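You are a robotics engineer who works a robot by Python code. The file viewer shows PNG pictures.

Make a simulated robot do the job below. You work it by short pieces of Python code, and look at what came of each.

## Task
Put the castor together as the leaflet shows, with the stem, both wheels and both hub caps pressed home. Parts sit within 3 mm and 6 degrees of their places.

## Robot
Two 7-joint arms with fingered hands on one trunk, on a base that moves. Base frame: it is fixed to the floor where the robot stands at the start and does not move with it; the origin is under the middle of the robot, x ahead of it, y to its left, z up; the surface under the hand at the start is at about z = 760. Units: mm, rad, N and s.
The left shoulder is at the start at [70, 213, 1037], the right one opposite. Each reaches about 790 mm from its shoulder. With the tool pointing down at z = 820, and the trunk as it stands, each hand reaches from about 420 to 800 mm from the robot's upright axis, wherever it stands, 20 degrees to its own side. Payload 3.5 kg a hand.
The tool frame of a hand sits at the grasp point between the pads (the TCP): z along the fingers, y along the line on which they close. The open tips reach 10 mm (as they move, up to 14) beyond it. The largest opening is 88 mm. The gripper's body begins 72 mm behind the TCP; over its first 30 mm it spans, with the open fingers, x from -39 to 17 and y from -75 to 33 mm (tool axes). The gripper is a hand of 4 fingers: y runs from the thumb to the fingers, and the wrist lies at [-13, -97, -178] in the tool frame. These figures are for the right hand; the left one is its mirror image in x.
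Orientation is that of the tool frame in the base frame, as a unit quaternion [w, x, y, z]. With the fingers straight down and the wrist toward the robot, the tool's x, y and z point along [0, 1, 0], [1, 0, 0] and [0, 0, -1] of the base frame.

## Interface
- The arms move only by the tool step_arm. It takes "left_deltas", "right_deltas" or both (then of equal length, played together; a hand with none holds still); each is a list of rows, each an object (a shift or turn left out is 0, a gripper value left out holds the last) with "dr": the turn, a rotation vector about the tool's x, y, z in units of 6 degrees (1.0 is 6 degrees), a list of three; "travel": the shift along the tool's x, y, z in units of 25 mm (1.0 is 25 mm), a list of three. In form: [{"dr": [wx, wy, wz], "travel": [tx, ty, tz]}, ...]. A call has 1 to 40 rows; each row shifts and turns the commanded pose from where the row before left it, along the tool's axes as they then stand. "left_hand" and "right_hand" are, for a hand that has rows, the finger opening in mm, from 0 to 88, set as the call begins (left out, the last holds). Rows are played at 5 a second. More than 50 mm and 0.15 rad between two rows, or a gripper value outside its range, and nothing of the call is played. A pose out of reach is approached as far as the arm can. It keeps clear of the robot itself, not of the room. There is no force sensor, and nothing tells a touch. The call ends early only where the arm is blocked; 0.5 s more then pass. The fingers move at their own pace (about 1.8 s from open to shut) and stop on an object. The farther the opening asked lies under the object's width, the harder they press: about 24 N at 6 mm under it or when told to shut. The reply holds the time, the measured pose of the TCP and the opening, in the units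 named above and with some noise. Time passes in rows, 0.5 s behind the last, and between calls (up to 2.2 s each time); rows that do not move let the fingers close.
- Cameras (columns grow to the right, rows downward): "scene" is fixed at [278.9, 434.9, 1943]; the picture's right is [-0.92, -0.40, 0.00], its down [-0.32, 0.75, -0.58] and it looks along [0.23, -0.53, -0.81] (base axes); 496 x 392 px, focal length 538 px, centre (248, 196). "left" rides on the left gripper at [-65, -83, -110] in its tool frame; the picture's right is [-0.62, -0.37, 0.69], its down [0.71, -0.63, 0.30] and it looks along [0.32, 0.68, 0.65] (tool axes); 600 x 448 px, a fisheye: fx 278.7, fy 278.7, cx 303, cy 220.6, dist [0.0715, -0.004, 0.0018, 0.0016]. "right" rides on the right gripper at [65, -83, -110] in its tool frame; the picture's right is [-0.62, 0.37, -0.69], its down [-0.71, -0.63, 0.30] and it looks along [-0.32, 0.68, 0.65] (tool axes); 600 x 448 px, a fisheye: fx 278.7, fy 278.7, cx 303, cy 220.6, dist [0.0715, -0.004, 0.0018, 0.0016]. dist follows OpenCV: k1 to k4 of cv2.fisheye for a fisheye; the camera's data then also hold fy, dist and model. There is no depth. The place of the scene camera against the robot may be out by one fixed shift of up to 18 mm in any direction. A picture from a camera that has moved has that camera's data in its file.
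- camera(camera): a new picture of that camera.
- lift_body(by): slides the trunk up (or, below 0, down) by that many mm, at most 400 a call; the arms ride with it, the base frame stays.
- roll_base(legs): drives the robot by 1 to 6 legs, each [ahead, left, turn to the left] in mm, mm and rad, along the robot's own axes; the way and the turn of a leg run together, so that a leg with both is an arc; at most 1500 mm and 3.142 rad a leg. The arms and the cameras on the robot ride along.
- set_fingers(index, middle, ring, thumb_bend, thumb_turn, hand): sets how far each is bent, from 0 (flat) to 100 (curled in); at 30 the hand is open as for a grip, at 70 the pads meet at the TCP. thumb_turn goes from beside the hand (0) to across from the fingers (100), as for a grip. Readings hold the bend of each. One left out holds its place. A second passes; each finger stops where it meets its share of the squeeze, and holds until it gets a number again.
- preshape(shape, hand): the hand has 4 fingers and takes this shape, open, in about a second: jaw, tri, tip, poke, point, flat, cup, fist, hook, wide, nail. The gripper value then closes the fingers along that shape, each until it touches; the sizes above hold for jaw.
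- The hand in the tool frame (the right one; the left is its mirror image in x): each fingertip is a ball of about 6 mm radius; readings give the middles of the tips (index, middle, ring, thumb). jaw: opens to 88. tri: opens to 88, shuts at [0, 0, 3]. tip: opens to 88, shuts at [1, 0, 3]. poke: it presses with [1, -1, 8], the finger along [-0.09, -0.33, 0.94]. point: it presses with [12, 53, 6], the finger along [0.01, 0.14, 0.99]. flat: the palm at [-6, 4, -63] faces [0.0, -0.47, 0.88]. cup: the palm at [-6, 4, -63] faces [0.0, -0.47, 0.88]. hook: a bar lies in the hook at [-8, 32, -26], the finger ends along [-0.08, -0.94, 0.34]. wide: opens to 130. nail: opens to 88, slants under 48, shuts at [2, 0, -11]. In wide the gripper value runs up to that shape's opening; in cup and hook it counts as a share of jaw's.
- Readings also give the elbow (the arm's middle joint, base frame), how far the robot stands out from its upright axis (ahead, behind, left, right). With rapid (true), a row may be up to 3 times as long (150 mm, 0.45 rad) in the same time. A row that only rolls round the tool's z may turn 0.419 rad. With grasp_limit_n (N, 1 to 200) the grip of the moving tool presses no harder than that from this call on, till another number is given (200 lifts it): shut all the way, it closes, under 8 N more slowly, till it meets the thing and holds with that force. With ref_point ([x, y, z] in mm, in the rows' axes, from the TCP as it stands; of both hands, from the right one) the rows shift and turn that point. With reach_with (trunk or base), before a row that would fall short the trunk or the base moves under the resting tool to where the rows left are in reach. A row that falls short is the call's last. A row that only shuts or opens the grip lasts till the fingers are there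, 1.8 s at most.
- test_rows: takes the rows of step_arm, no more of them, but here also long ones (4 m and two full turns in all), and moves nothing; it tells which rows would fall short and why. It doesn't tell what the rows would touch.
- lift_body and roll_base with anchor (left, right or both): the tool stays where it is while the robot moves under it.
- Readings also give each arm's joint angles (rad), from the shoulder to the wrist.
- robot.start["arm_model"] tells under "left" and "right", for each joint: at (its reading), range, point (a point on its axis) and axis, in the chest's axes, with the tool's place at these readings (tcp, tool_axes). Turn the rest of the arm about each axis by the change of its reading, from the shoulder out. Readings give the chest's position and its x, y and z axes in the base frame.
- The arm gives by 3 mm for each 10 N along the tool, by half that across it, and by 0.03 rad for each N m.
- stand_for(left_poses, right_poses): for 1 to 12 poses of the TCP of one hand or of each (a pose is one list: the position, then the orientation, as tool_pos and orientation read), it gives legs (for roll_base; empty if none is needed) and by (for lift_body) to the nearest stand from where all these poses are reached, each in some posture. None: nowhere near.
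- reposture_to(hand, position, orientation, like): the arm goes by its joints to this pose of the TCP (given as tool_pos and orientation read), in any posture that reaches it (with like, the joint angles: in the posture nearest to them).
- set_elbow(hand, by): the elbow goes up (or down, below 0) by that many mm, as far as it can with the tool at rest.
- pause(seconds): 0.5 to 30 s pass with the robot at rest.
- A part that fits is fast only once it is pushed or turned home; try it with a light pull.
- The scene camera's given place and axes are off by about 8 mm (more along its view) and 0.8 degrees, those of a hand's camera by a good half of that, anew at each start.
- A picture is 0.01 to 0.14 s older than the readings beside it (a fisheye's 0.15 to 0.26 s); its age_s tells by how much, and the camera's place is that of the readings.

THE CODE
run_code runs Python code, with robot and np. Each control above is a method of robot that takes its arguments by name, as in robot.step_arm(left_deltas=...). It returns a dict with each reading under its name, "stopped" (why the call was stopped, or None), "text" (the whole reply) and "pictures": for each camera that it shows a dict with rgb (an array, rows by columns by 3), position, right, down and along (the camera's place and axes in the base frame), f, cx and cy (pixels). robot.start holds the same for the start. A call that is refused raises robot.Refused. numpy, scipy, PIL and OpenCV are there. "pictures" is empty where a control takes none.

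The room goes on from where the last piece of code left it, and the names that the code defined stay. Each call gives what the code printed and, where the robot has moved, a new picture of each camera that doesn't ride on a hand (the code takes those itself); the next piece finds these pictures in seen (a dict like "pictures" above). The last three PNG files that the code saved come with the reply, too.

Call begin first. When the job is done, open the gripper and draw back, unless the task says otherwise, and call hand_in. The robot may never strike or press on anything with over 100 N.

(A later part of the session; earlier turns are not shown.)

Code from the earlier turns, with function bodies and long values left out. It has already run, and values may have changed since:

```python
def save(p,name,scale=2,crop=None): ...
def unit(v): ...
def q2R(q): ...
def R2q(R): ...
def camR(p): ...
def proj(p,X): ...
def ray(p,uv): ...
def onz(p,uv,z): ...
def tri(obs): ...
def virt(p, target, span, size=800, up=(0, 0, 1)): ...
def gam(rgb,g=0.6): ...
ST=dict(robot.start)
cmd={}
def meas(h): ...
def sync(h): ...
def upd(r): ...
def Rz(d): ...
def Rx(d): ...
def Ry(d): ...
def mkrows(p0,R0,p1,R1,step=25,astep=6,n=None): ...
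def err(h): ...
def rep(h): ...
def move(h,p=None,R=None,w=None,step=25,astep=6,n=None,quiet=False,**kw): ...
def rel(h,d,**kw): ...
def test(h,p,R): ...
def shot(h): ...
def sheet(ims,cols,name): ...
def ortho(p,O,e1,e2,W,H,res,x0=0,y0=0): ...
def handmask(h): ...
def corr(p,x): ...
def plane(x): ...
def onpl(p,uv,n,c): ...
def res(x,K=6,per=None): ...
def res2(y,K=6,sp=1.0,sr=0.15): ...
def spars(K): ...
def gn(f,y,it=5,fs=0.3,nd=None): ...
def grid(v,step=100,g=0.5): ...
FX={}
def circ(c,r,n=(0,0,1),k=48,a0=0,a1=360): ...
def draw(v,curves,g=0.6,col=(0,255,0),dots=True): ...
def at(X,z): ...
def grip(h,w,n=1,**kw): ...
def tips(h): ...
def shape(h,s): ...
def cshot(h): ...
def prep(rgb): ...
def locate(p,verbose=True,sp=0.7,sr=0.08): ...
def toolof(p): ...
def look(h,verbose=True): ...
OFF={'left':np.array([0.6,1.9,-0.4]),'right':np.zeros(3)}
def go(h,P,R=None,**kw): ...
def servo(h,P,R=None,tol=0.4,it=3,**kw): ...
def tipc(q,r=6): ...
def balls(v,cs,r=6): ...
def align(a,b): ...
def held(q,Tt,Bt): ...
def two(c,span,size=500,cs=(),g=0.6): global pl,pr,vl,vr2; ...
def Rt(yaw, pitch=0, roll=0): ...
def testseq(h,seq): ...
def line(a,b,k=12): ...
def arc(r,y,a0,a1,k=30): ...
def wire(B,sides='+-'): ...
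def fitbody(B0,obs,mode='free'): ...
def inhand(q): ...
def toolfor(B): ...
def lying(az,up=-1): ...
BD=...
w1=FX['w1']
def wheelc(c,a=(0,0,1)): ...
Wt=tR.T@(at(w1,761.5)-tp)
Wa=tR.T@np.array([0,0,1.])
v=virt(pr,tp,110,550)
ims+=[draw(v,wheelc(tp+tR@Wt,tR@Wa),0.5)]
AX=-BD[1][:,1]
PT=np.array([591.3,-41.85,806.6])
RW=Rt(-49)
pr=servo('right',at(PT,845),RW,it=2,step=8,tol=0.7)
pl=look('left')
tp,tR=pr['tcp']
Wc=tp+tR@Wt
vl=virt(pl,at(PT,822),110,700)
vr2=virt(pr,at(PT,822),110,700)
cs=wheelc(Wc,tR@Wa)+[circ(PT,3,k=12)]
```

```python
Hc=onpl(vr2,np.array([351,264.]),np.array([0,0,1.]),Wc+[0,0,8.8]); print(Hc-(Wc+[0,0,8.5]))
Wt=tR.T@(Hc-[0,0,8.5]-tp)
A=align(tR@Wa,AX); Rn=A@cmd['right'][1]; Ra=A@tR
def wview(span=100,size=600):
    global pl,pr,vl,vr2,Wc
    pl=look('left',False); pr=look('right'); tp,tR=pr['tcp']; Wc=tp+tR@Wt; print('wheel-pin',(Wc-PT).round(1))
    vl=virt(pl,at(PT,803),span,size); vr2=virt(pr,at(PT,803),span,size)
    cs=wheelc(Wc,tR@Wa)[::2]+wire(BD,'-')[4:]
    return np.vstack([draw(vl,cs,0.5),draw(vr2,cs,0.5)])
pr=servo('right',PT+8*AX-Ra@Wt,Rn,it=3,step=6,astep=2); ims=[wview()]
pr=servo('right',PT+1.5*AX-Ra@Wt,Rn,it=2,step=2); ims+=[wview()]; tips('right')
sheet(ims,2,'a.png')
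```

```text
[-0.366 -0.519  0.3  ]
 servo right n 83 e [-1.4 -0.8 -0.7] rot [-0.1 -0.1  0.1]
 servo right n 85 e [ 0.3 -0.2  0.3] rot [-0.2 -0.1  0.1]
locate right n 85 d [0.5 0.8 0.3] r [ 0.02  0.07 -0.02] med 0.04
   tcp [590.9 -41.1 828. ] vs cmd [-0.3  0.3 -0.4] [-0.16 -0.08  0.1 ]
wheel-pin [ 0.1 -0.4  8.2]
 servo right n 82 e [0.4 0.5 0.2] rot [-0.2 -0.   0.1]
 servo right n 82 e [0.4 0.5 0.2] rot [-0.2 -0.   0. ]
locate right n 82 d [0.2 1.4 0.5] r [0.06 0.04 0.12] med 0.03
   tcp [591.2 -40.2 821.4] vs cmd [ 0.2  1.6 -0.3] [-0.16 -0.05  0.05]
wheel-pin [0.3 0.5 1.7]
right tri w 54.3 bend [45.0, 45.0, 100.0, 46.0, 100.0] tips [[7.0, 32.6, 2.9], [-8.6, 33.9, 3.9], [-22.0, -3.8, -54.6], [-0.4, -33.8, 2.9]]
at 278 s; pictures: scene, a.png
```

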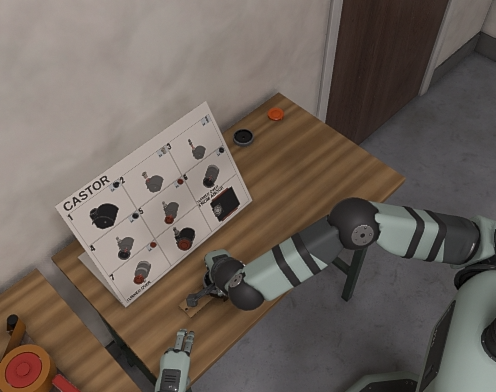

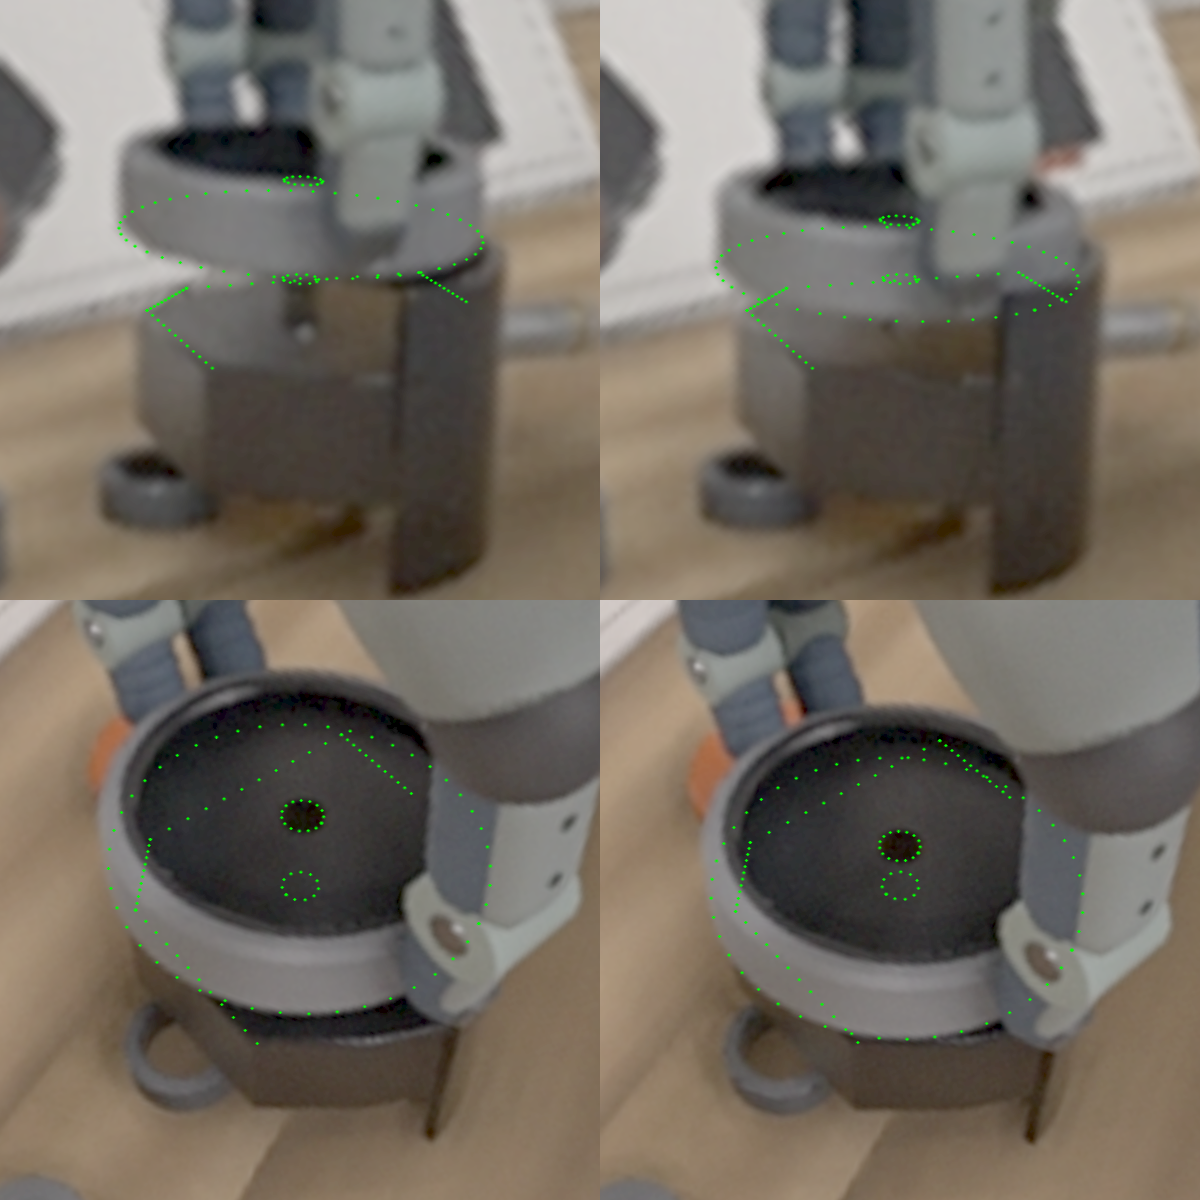

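```python
rel('right',-3.5*AX+[-0.2,-0.4,0],step=1.5); upd(robot.pause(seconds=0.5)); ims=[wview()]; tips('right')
if abs(pr['tcp'][0][2]-cmd['right'][0][2]-OFF['right'][2])<1.3:
    rel('right',-3*AX,step=1.5); upd(robot.pause(seconds=0.5)); ims+=[wview()]; tips('right')
sheet(ims,2,'a.png')
```

```text
right t 278.8 pos [591.3 -42.6 816. ] err [ 0.4 -0.5 -2.3] [-0.2 -0.2  0.1] w 54.3 stop None
locate right n 82 d [-0.5  1.2  0.7] r [ 0.07  0.05 -0.01] med 0.03
   tcp [591.1 -41.6 817.5] vs cmd [ 0.2  0.5 -0.8] [-0.16 -0.08  0.07]
wheel-pin [ 0.3 -0.9 -2.2]
right tri w 54.3 bend [45.0, 45.0, 100.0, 46.0, 100.0] tips [[7.0, 32.6, 2.9], [-8.6, 33.9, 3.9], [-22.0, -3.8, -54.6], [-0.4, -33.8, 2.9]]
right t 280.0 pos [592.1 -40.8 814.5] err [ 1.1  1.2 -0.8] [-0.1 -0.   0.1] w 54.3 stop None
locate right n 81 d [-0.3  0.4  0.3] r [ 0.06 -0.   -0.09] med 0.03
   tcp [591.4 -40.8 814.6] vs cmd [ 0.3  1.2 -0.6] [-0.16 -0.06  0.08]
wheel-pin [ 0.5 -0.1 -5.1]
right tri w 54.3 bend [45.0, 45.0, 100.0, 46.0, 100.0] tips [[7.0, 32.6, 2.9], [-7.7, 34.1, 3.7], [-22.0, -3.8, -54.6], [-0.4, -33.8, 2.9]]
at 281 s; pictures: scene, a.png
```

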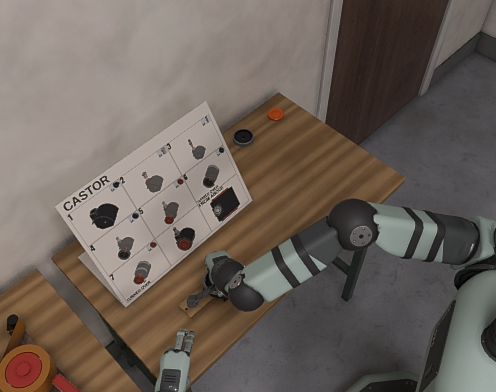

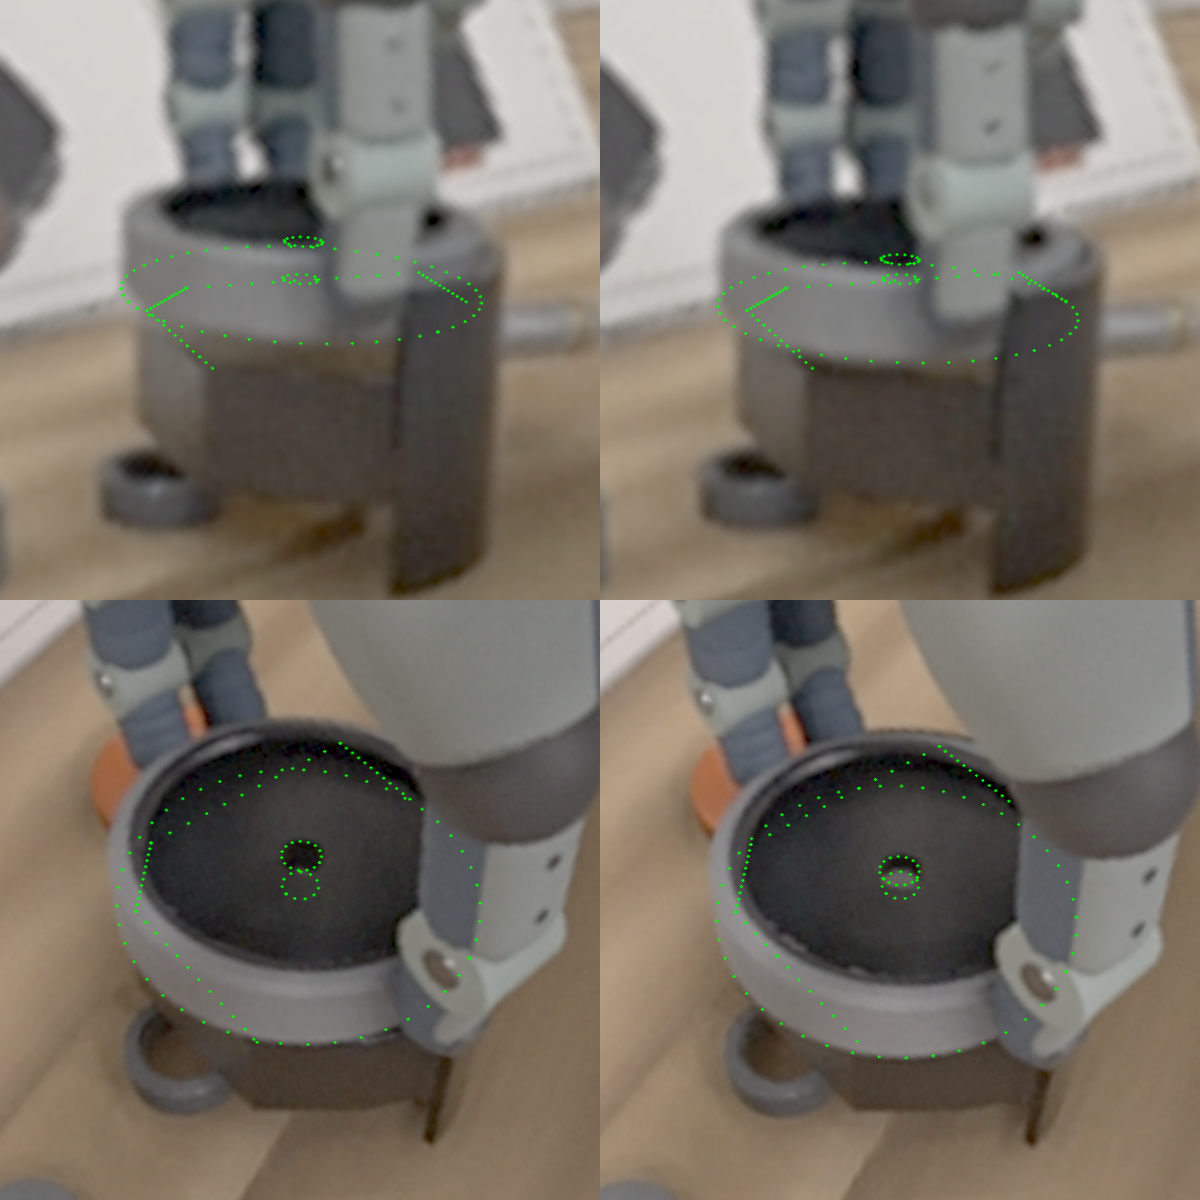

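```python
rel('right',-2*AX,step=1); upd(robot.pause(seconds=0.5)); ims=[wview()]
grip('right',72,4); rel('right',(0,0,35),step=8); upd(robot.pause(seconds=0.5))
pl=look('left',False); pr=look('right'); vl=virt(pl,at(PT,803),100,600); vr2=virt(pr,at(PT,803),100,600)
seat=BD[0]+10.2*AX
ims+=[np.vstack([draw(v,wheelc(seat,AX),0.5) for v in (vl,vr2)]),np.vstack([grid(vl),grid(vr2)])]
sheet(ims,3,'a.png')
```

```text
right t 281.5 pos [591.9 -42.3 813. ] err [ 0.8 -0.3 -0.3] [-0.1 -0.1  0.1] w 54.3 stop None
locate right n 80 d [-0.3  1.6 -0. ] r [ 0.14  0.05 -0.05] med 0.04
   tcp [591.7 -41.3 812.2] vs cmd [ 0.6  0.7 -1. ] [-0.16 -0.09  0.1 ]
wheel-pin [ 0.8 -0.6 -7.5]
right t 285.3 pos [590.6 -43.4 849.2] err [-0.5 -1.4  0.9] [-0.1 -0.1  0.1] w 72.5 stop None
locate right n 89 d [-0.6  1.9 -1. ] r [ 0.11  0.07 -0.09] med 0.05
   tcp [591.  -41.9 847.9] vs cmd [-0.1  0.1 -0.3] [-0.15 -0.05  0.08]
at 286 s; pictures: scene, a.png
```

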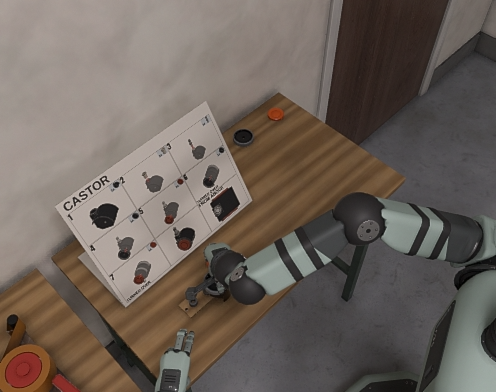

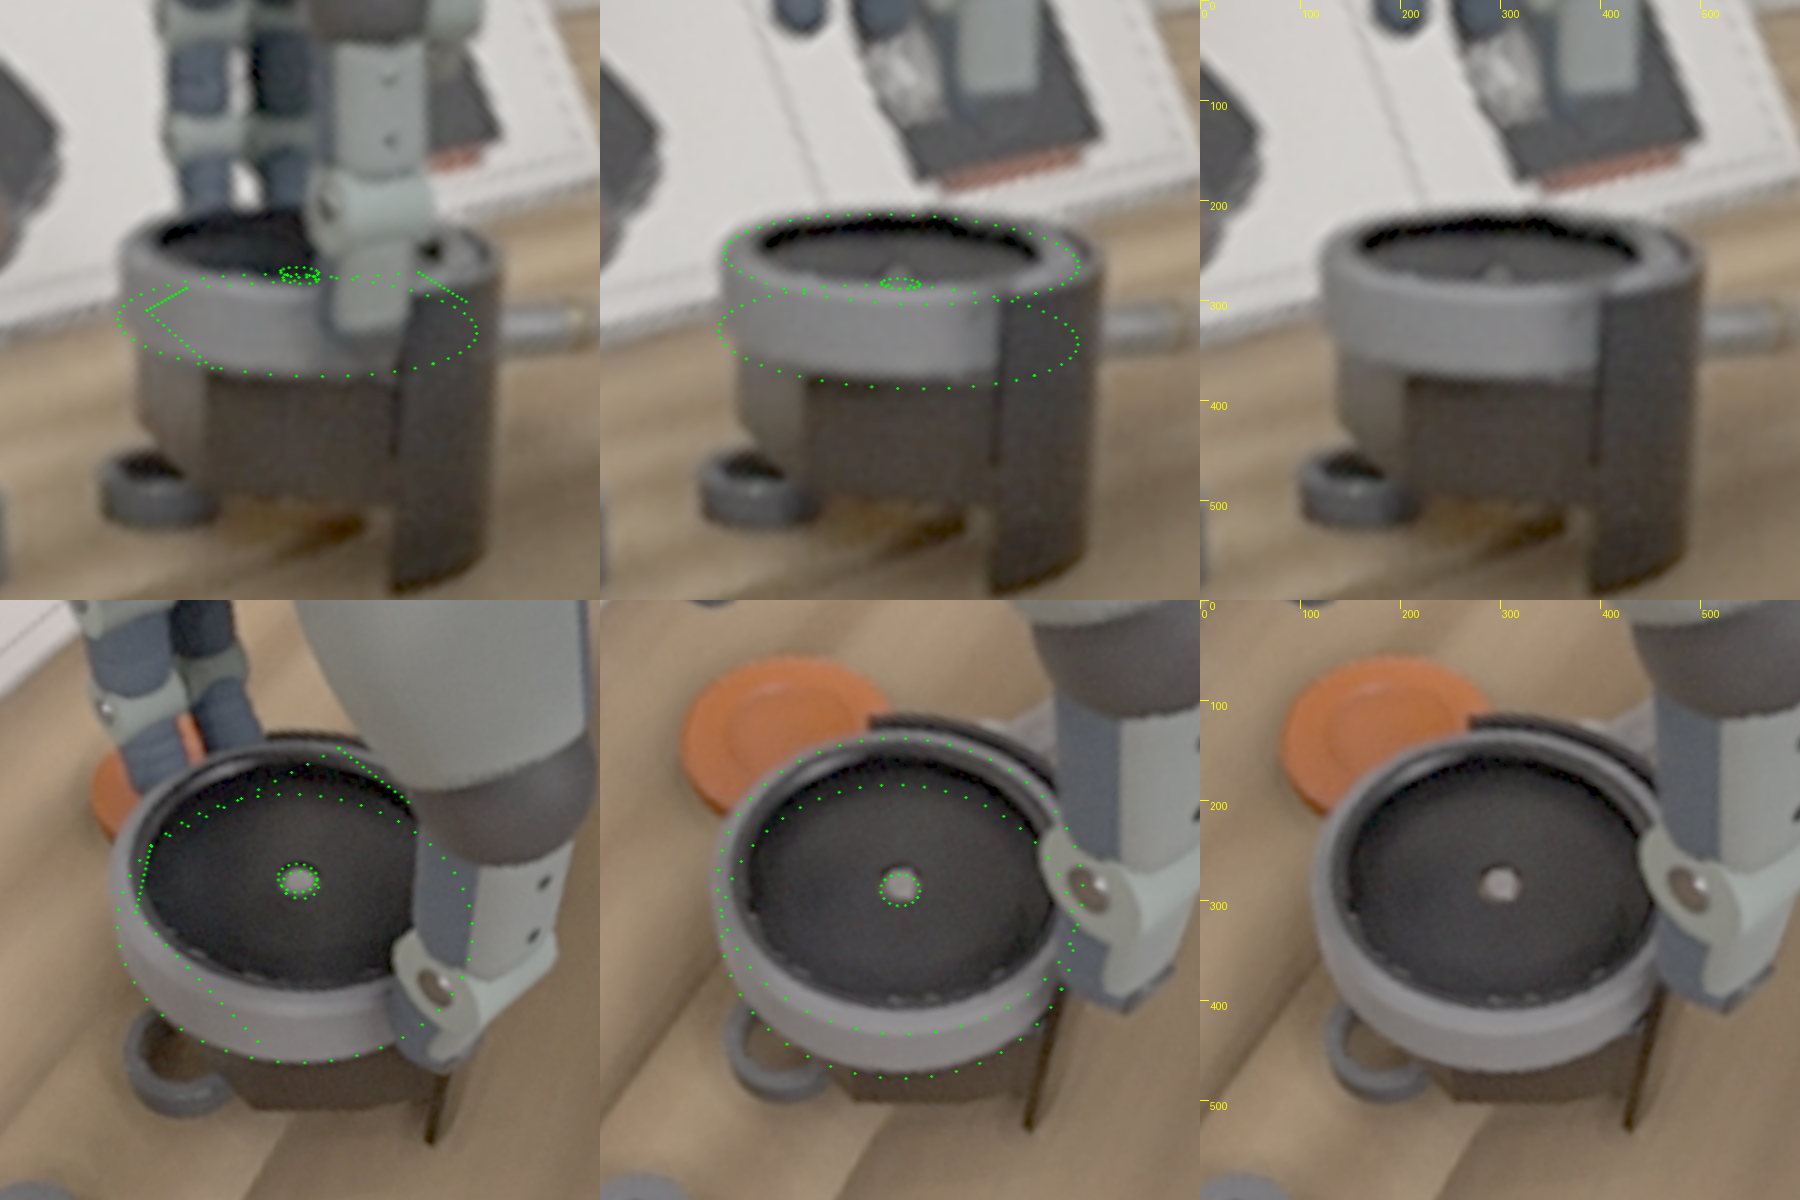

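```python
vb=(vl,vr2)
move('right',at(PT,870),Rt(-10,17),step=12); shape('right','poke'); upd(robot.pause(seconds=1)); tips('right')
RPr=Rt(-10,17); TIPR=np.array([1.7,0.7,2.6])
hd=np.array([np.cos(np.radians(215)),np.sin(np.radians(215)),0])
def press(h,X,R,tip,depths,c,span=100,size=500,cs=()):
    global pl,pr
    q=servo(h,np.array(X)+[0,0,5+5]-R@tip,R,step=8,it=2,tol=0.6)
    z0=cmd[h][0][2]-5; ims=[]
    for d in depths:
        move(h,at(cmd[h][0],z0-d),step=1.5,quiet=True); upd(robot.pause(seconds=0.5))
        pl=look('left',False); pr=look('right',False); q=pl if h=='left' else pr
        e=q['tcp'][0]-cmd[h][0]-OFF[h]; print('depth',d,'give',e.round(1),'~N',round(e[2]/0.3),'tcp z',q['tcp'][0][2].round(1),ST[h+'_fingertips'][0])
        ims.append(np.vstack([draw(virt(p,c,span,size),cs,0.5) for p in (pl,pr)]))
        if np.linalg.norm(e[:2])>3.5: print('sideways slip'); break
    move(h,at(cmd[h][0],z0+3),step=2,quiet=True); rel(h,(0,0,30),step=10)
    return ims
ims=press('right',at(PT+7*hd,807),RPr,TIPR,[1,5,9,12],at(PT,803),cs=wheelc(seat,AX)[:2])
sheet(ims,4,'a.png')
```

```text
right t 287.9 pos [590.5 -42.1 869.2] err [-0.8 -0.2 -0.8] [-0.5  0.2 -0.1] w 72.5 stop None
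right poke w 0.2 bend [71.0, 93.0, 95.0, 100.0, 100.0] tips [[2.2, 1.3, 2.9], [-7.8, -2.7, -39.2], [-20.8, -6.3, -45.7], [4.9, -1.7, -33.7]]
 servo right n 82 e [-1.3 -1.6  0.1] rot [-0.4  0.2  0. ]
 servo right n 80 e [ 0.   0.7 -0.7] rot [-0.4  0.1 -0. ]
depth 1 give [ 0.3 -0.6  0.9] ~N 3 tcp z 813.7 [2.2, 1.3, 2.9]
depth 5 give [ 1.2 -0.7  5.1] ~N 17 tcp z 813.9 [2.2, 1.3, 2.9]
depth 9 give [ 1.6 -0.6  9.1] ~N 30 tcp z 813.9 [2.2, 1.3, 2.9]
depth 12 give [ 2.5 -0.4 12. ] ~N 40 tcp z 813.8 [1.3, -0.4, 2.2]
right t 302.3 pos [583.8 -48.  847.4] err [-1.2 -0.9 -0.2] [-0.4  0.1 -0.1] w 0.2 stop None
at 302 s; pictures: scene, a.png
```

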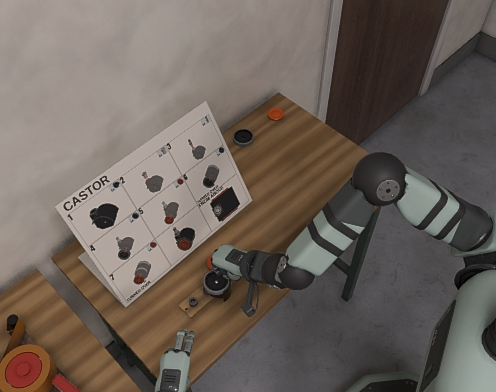

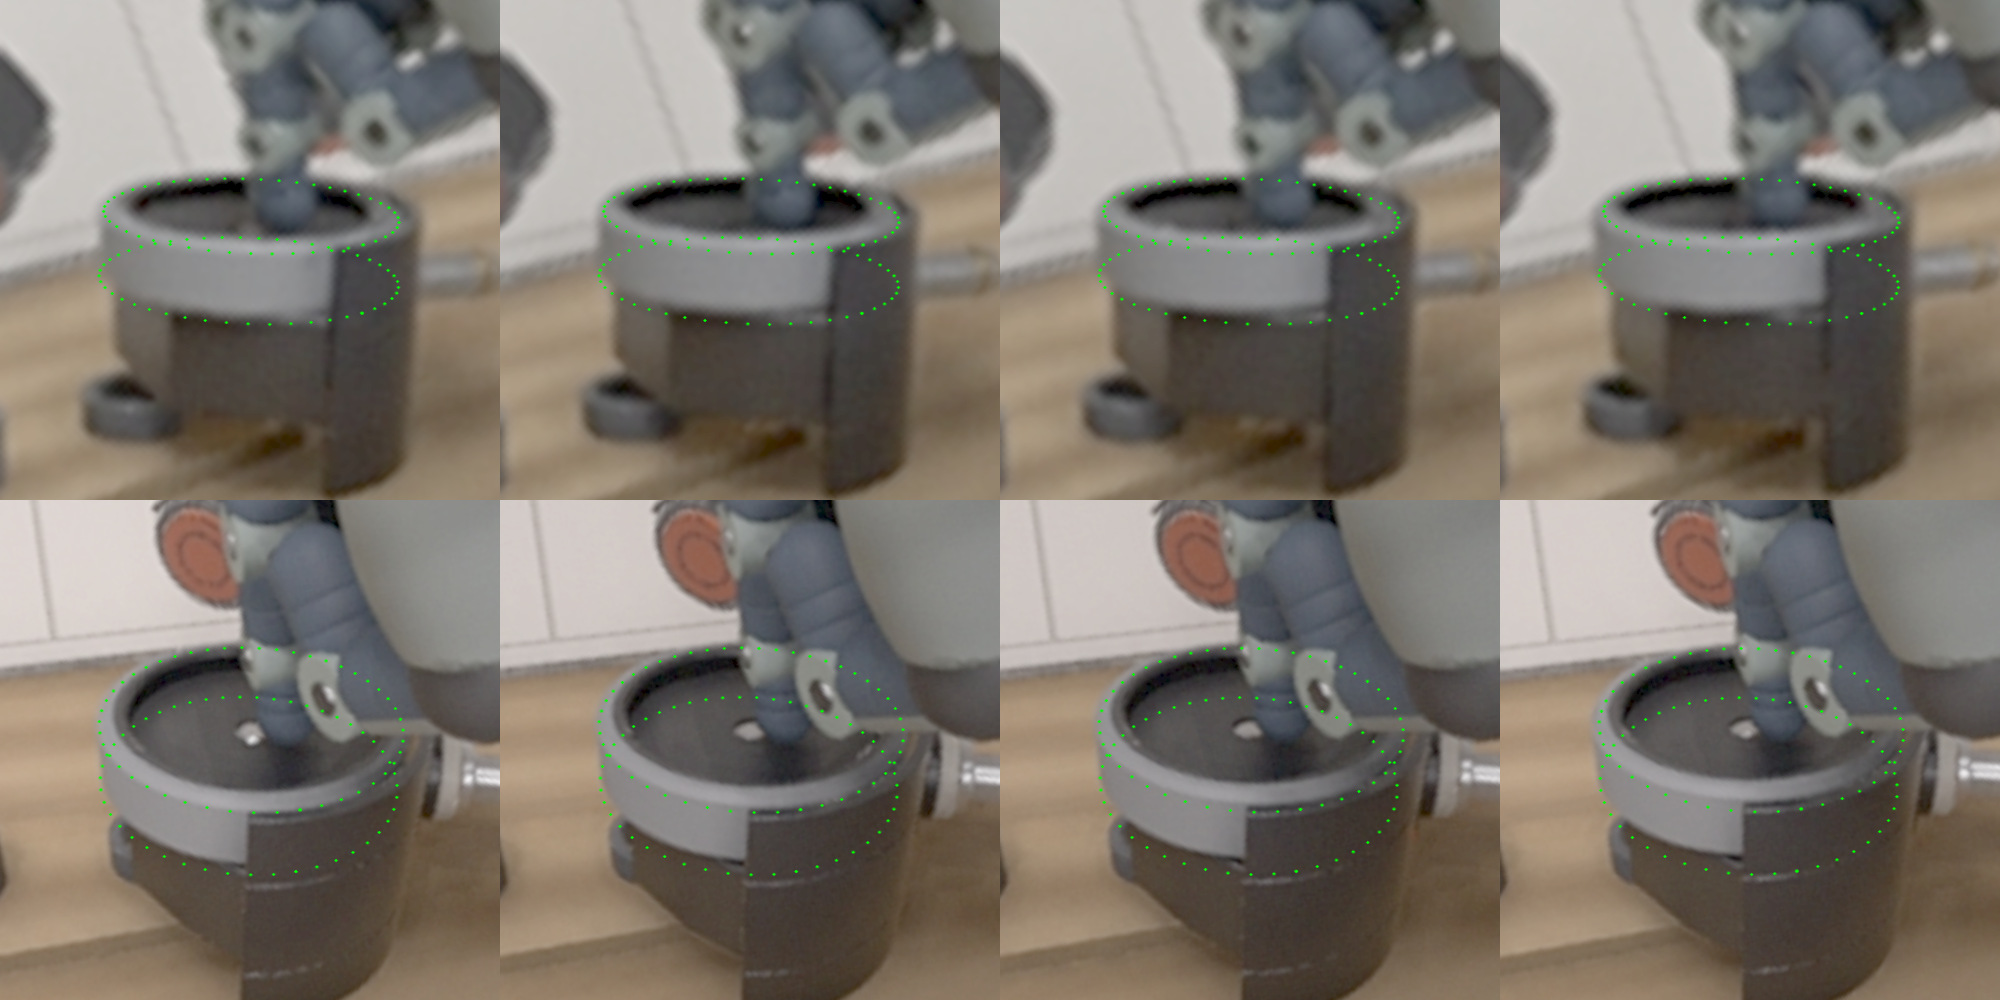

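```python
rel('right',(0,0,15),step=10,quiet=True); shape('right','tri'); move('right',at(PT,865),Rt(-49),w=74,astep=5); upd(robot.pause(seconds=0.5))
pl=look('left',False); pr=look('right'); vl=virt(pl,at(PT,803),100,600); vr2=virt(pr,at(PT,803),100,600)
sheet([grid(vb[0]),grid(vl),grid(vb[1]),grid(vr2)],2,'a.png')
```

```text
right t 306.3 pos [590.5 -41.3 864.6] err [-0.8  0.6 -0.4] [-0.3  0.2  0.1] w 75.6 stop None
locate right n 92 d [-0.1  0.9  0.7] r [ 0.1   0.09 -0.08] med 0.04
   tcp [590.  -40.6 864.9] vs cmd [-1.3  1.3 -0.1] [ 0.04  0.18 -0.18]
at 307 s; pictures: scene, a.png
```

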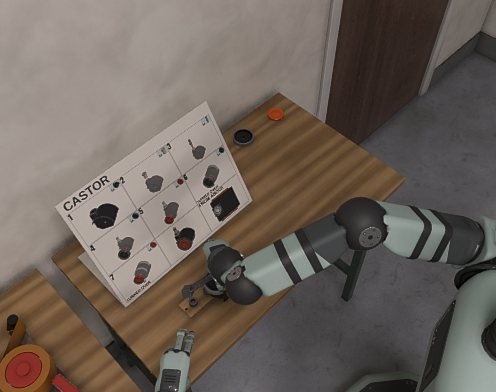

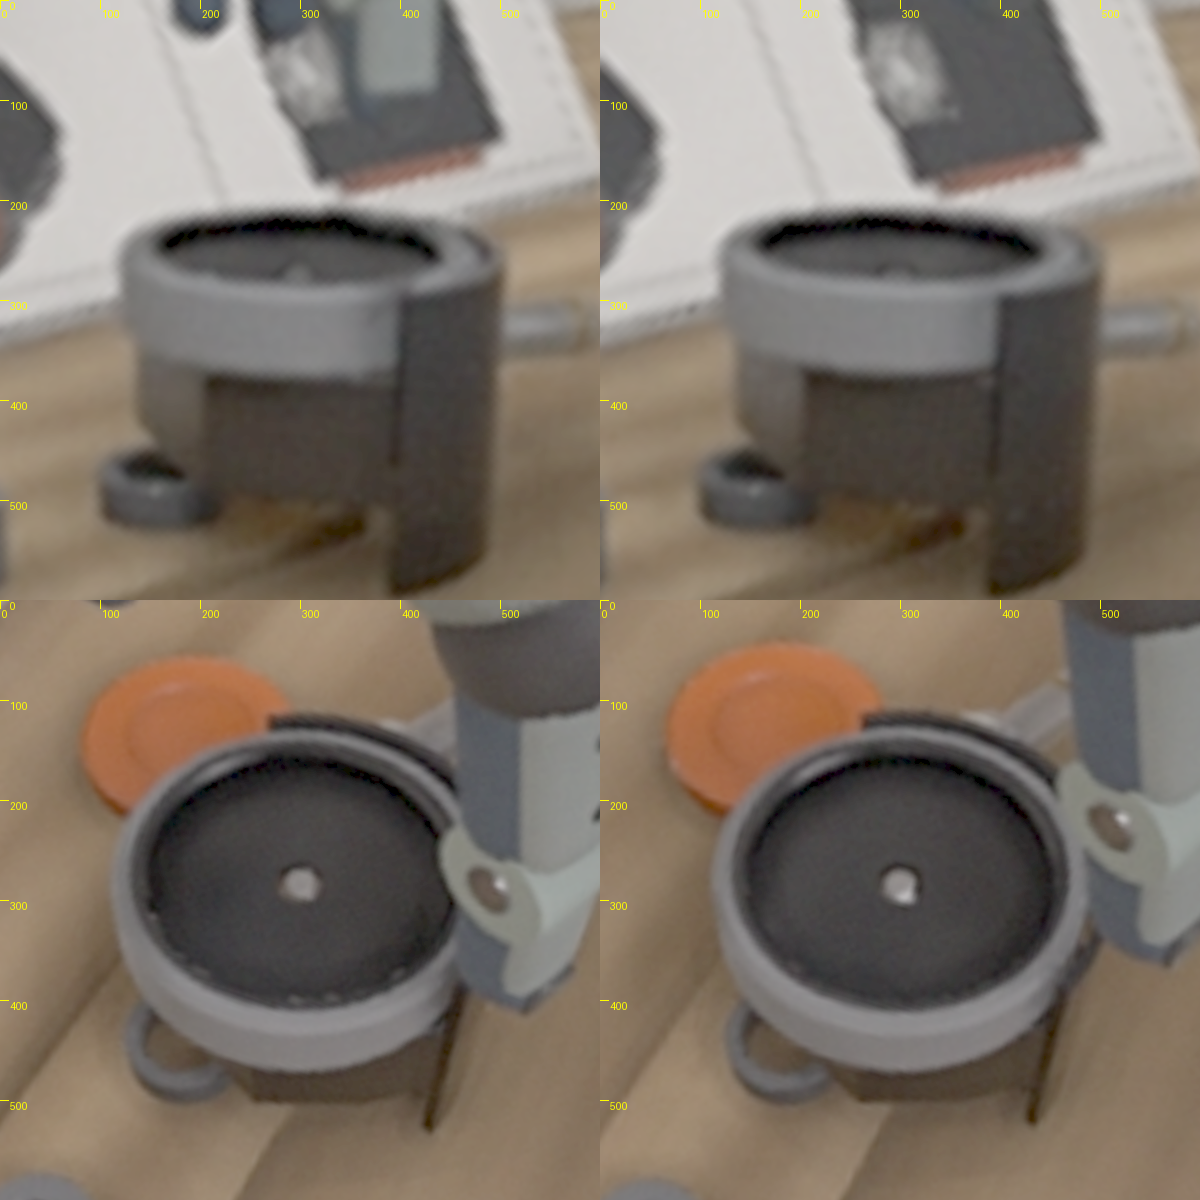

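```python
WC=BD[0]+11.2*AX
pr=servo('right',WC+12.5*AX-Ra@[0,0.3,0],Rn,it=2,step=8,tol=0.6)
grip('right',63,4); grip('right',53,4,grasp_limit_n=14); upd(robot.pause(seconds=0.5)); tips('right')
def view2(c,span=110,size=550,cs=(),g=0.5):
    global pl,pr,vl,vr2
    pl=look('left',False); pr=look('right',False); vl=virt(pl,c,span,size); vr2=virt(pr,c,span,size)
    return np.vstack([draw(vl,cs,g),draw(vr2,cs,g)])
cs=wire(BD,'+')[2:4]
ims=[view2(at(PT,790),cs=cs)]
rel('right',(0,0,5),step=1.5); upd(robot.pause(seconds=0.5)); ims+=[view2(at(PT,790),cs=cs)]
rel('right',(0,0,-5),step=1.5); upd(robot.pause(seconds=0.5))
grip('right',72,4); rel('right',(0,0,45),step=8); upd(robot.pause(seconds=0.5)); ims+=[view2(at(PT,790),cs=cs)]
sheet(ims,3,'a.png')
```

```text
servo right n 78 e [-0.2  0.4  0.1] rot [-0.2 -0.  -0.1]
right tri w 54.2 bend [45.0, 46.0, 100.0, 45.0, 99.0] tips [[7.6, 33.2, 3.2], [-7.3, 33.6, 3.5], [-20.8, -5.2, -53.4], [0.5, -35.7, 1.7]]
right t 313.9 pos [590.8 -42.4 816.3] err [-1.4 -0.1 -0.4] [-0.2 -0.  -0. ] w 54.2 stop None
right t 315.5 pos [591.7 -42.4 811.9] err [-0.5 -0.1  0.2] [-0.2 -0.  -0. ] w 54.3 stop None
right t 319.6 pos [591.8 -43.2 855.9] err [-0.4 -0.9 -0.8] [-0.2 -0.  -0. ] w 71.7 stop None
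at 320 s; pictures: scene, a.png
```

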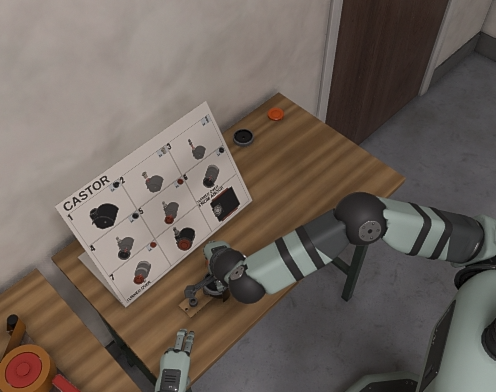

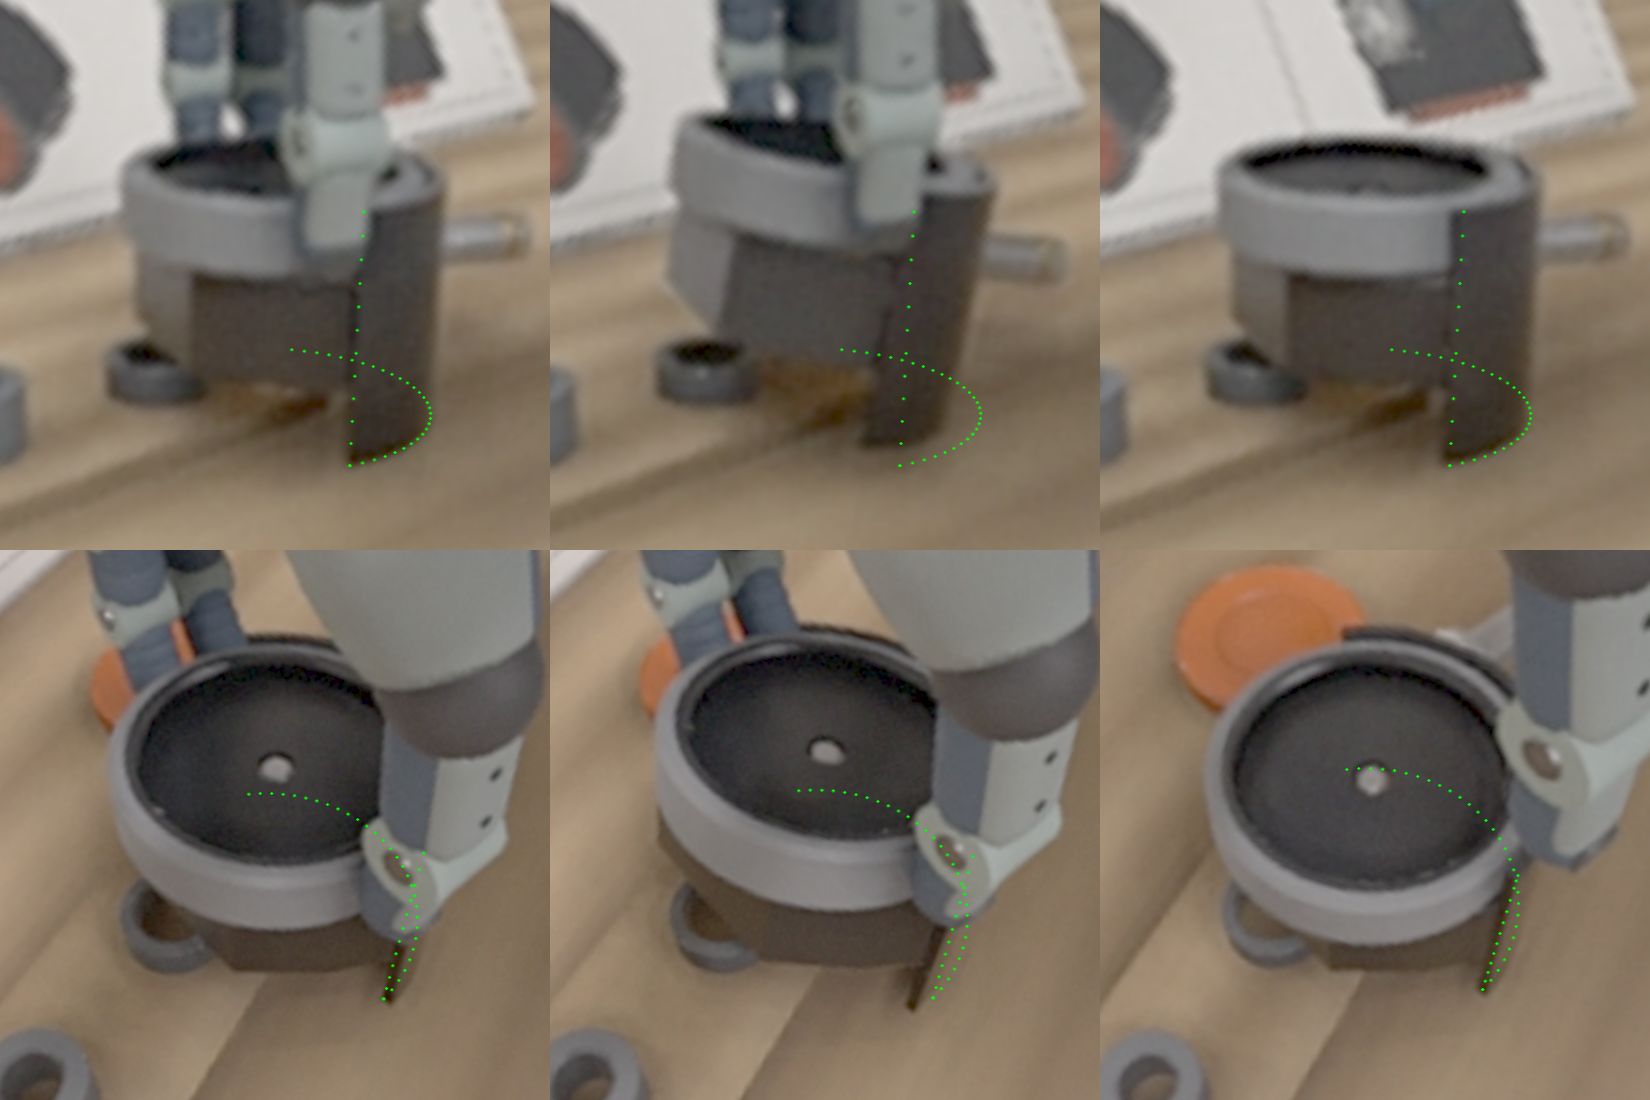

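```python
vW=(vl,vr2)
cA=FX['cA']; RC=Rt(35)
move('right',(600,-90,880),Rt(-5),step=15); move('right',at(cA,860),RC,w=62)
def capc(c,a=(0,0,1)):
    a=unit(a); c=np.array(c,float); return [circ(c,24,a),circ(c+5.8*a,24,a),circ(c+7*a,14,a,30)]
pr=servo('right',at(cA,800)-RC@[0,0.4,0],RC,it=1,step=10)
pr=servo('right',at(cA,773)-RC@[0,0.4,0],RC,it=2,step=6,tol=0.5); tips('right')
im=view2(at(cA,770),100,600,cs=capc(at(cA,761.5)))
sheet([draw(v,capc(at(cA,761.5))+balls(v,tipc(pr)),0.6) for v in (vl,vr2)],2,'a.png')
```

```text
right t 322.1 pos [598.1 -89.6 880.3] err [-1.9  0.4  0.3] [ 0.2 -0.2  0.2] w 71.8 stop None
right t 323.9 pos [ 625.  -106.9  858.6] err [-0.4 -0.9 -1.4] [-0.3 -0.4  0.1] w 64.4 stop None
 servo right n 69 e [ 0.4  0.1 -1.4] rot [-0.2 -0.3 -0.1]
 servo right n 57 e [ 0.5 -0.8  1.1] rot [-0.2 -0.3 -0.1]
 servo right n 57 e [-0.7 -0.   0.4] rot [-0.2 -0.3 -0.2]
right tri w 64.4 bend [42.0, 42.0, 95.0, 40.0, 99.0] tips [[7.6, 36.3, 3.9], [-7.2, 37.0, 3.1], [-21.0, -5.7, -45.8], [0.3, -37.1, 3.2]]
at 329 s; pictures: scene, a.png
```

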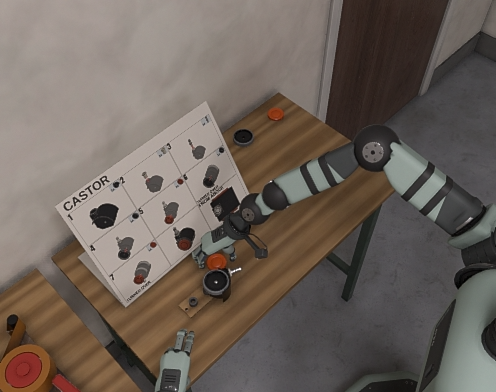

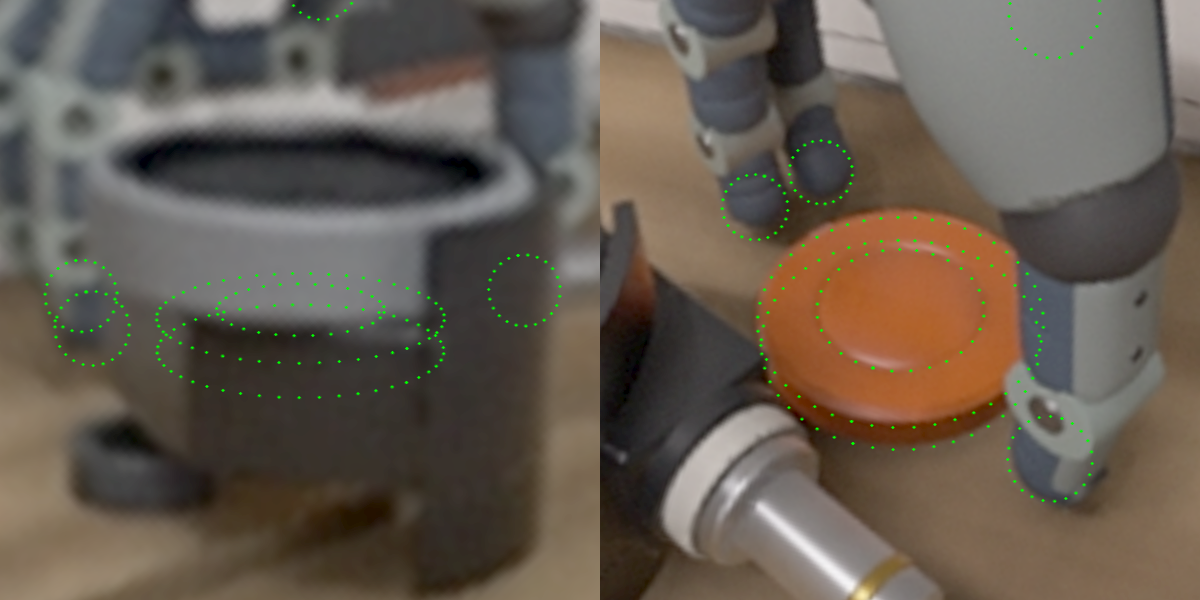

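```python
grip('right',56,3)
rel('right',(0.9,0.2,-2),step=2,quiet=True)
for i in range(5):
    rel('right',(0,0,-1.2),step=2,quiet=True); upd(robot.pause(seconds=0.5)); pr=look('right',False)
    e=pr['tcp'][0]-cmd['right'][0]-OFF['right']; print(cmd['right'][0][2].round(1),pr['tcp'][0].round(1),e.round(1),ST['right_fingertips'])
    if e[2]>1.6: break
v=virt(pr,at(cA,766),90,700); sheet([draw(v,capc(at(cA,761.5)),0.6)],1,'a.png')
```

```text
770.9 [ 625.5 -105.7  769.8] [ 0.1  0.4 -0.3] [[6.9, 33.7, 3.0], [-7.2, 34.0, 3.4], [-21.0, -5.7, -45.8], [-0.1, -34.6, 3.4]]
769.7 [ 625.9 -105.2  769.2] [0.5 0.8 0.3] [[6.9, 33.7, 3.0], [-7.2, 34.0, 3.4], [-21.0, -5.7, -45.8], [-0.1, -34.6, 3.4]]
768.5 [ 625.9 -105.4  768.9] [0.5 0.6 1.2] [[6.9, 33.7, 3.0], [-7.2, 34.0, 3.4], [-21.0, -5.7, -45.8], [0.4, -35.1, 3.5]]
767.3 [ 626.  -105.6  768.8] [0.6 0.4 2.3] [[6.9, 33.7, 3.0], [-7.2, 34.0, 3.4], [-21.0, -5.7, -45.8], [0.4, -35.1, 3.5]]
at 334 s; pictures: scene, a.png
```

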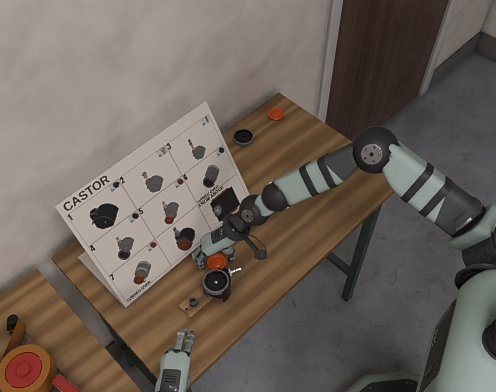

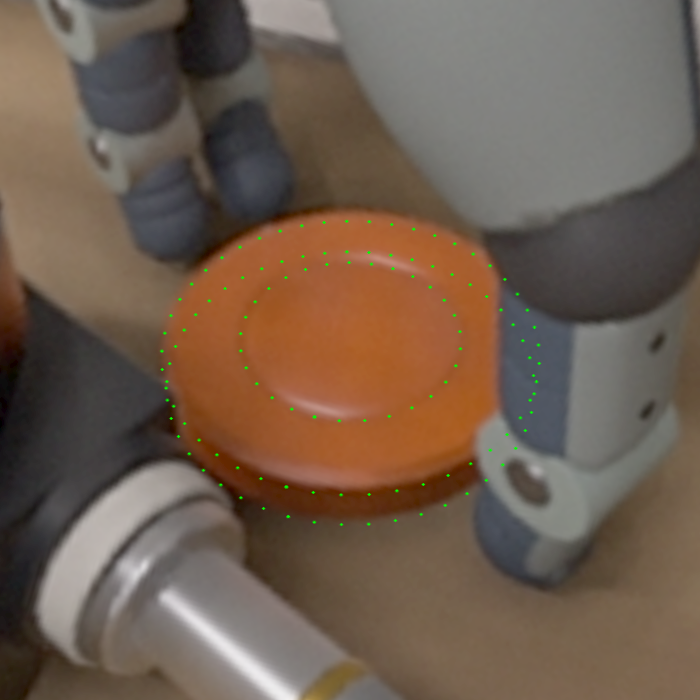

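```python
rel('right',(0,0,2.0),step=2,quiet=True)
grip('right',42,5,grasp_limit_n=6); upd(robot.pause(seconds=0.5)); tips('right')
pr=look('right'); v=virt(pr,at(cA,766),90,600); ims=[draw(v,capc(at(cA,761.5)),0.6)]
tp,tR=pr['tcp']; Ct=tR.T@(at(cA+[0.6,0.3,0],762)-tp); Ca=tR.T@np.array([0,0,1.]); print(Ct)
rel('right',(0,0,16),step=4); upd(robot.pause(seconds=0.5)); tips('right')
pr=look('right'); tp,tR=pr['tcp']; v=virt(pr,tp,90,600); ims+=[draw(v,capc(tp+tR@Ct,tR@Ca),0.6)]
sheet(ims,2,'a.png')
```

```text
right tri w 42.8 bend [50.0, 50.0, 100.0, 51.0, 100.0] tips [[6.8, 27.2, 3.1], [-6.7, 28.1, 2.6], [-21.3, -4.6, -52.6], [1.6, -27.9, 2.2]]
locate right n 54 d [-0.3  0.5 -1. ] r [-0.01  0.05  0.04] med 0.04
   tcp [ 625.5 -105.9  769.1] vs cmd [-0.7 -0.2 -0.2] [-0.26 -0.28 -0.13]
[-0.072  0.497  7.139]
right t 338.6 pos [ 624.  -107.2  786.8] err [-2.2 -1.5  1.5] [-0.2 -0.3 -0.3] w 42.8 stop None
right tri w 42.8 bend [50.0, 50.0, 99.0, 51.0, 100.0] tips [[6.7, 27.1, 4.3], [-7.8, 28.1, 4.0], [-20.9, -5.1, -51.8], [0.2, -29.5, 2.6]]
locate right n 62 d [ 0.6  0.6 -0.5] r [-0.04  0.04  0.01] med 0.04
   tcp [ 625.  -106.3  784.5] vs cmd [-1.3 -0.6 -0.8] [-0.24 -0.29 -0.15]
at 339 s; pictures: scene, a.png
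```

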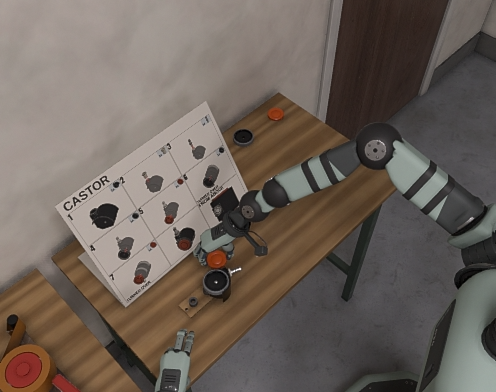

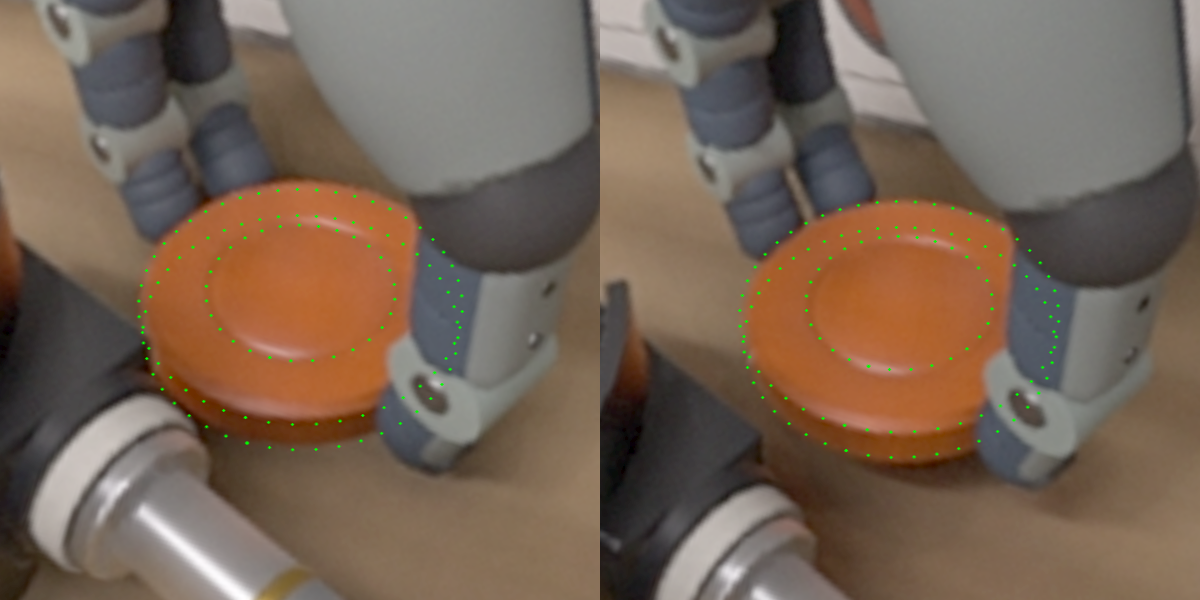

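```python
Pn=onz(vW[1],np.array([271,229.]),806.6); print(Pn,proj(vW[0],Pn))
move('right',at(cmd['right'][0],845),step=8)
A=align(tR@Ca,AX); Rn=A@cmd['right'][1]; Ra=A@tR
WC=Pn-8.3*AX; RIM=WC+13.3*AX
pr=servo('right',RIM+22*AX-Ra@Ct,Rn,it=2,step=8,tol=0.6); tips('right')
def cview(span=90,size=700):
    global Cc
    view2(RIM+3*AX,span,size); tp,tR=pr['tcp']; Cc=tp+tR@Ct; print('cap-rim',(Cc-RIM).round(1))
    cs=capc(Cc,tR@Ca)[:2]+[circ(WC,29.3,AX),circ(RIM,24.5,AX)]
    return np.vstack([draw(vl,cs,0.55),draw(vr2,cs,0.55)])
im=cview(); sheet([im,np.vstack([grid(vl),grid(vr2)])],2,'a.png')
```

```text
[592.061 -41.923 806.6  ] [271.685 194.462]
right t 341.2 pos [ 625.3 -105.5  845.3] err [-0.9  0.2  0.3] [-0.2 -0.3 -0.3] w 42.8 stop None
 servo right n 45 e [-0.2  0.9 -0.9] rot [-0.2  0.2 -0.2]
 servo right n 45 e [0.3 0.2 0.4] rot [-0.2  0.2 -0.1]
right tri w 42.8 bend [50.0, 50.0, 100.0, 51.0, 100.0] tips [[7.0, 27.0, 4.1], [-7.3, 27.7, 2.4], [-21.6, -3.6, -51.6], [0.3, -29.0, 3.6]]
cap-rim [-0.4 -0.4 22.4]
at 345 s; pictures: scene, a.png
```

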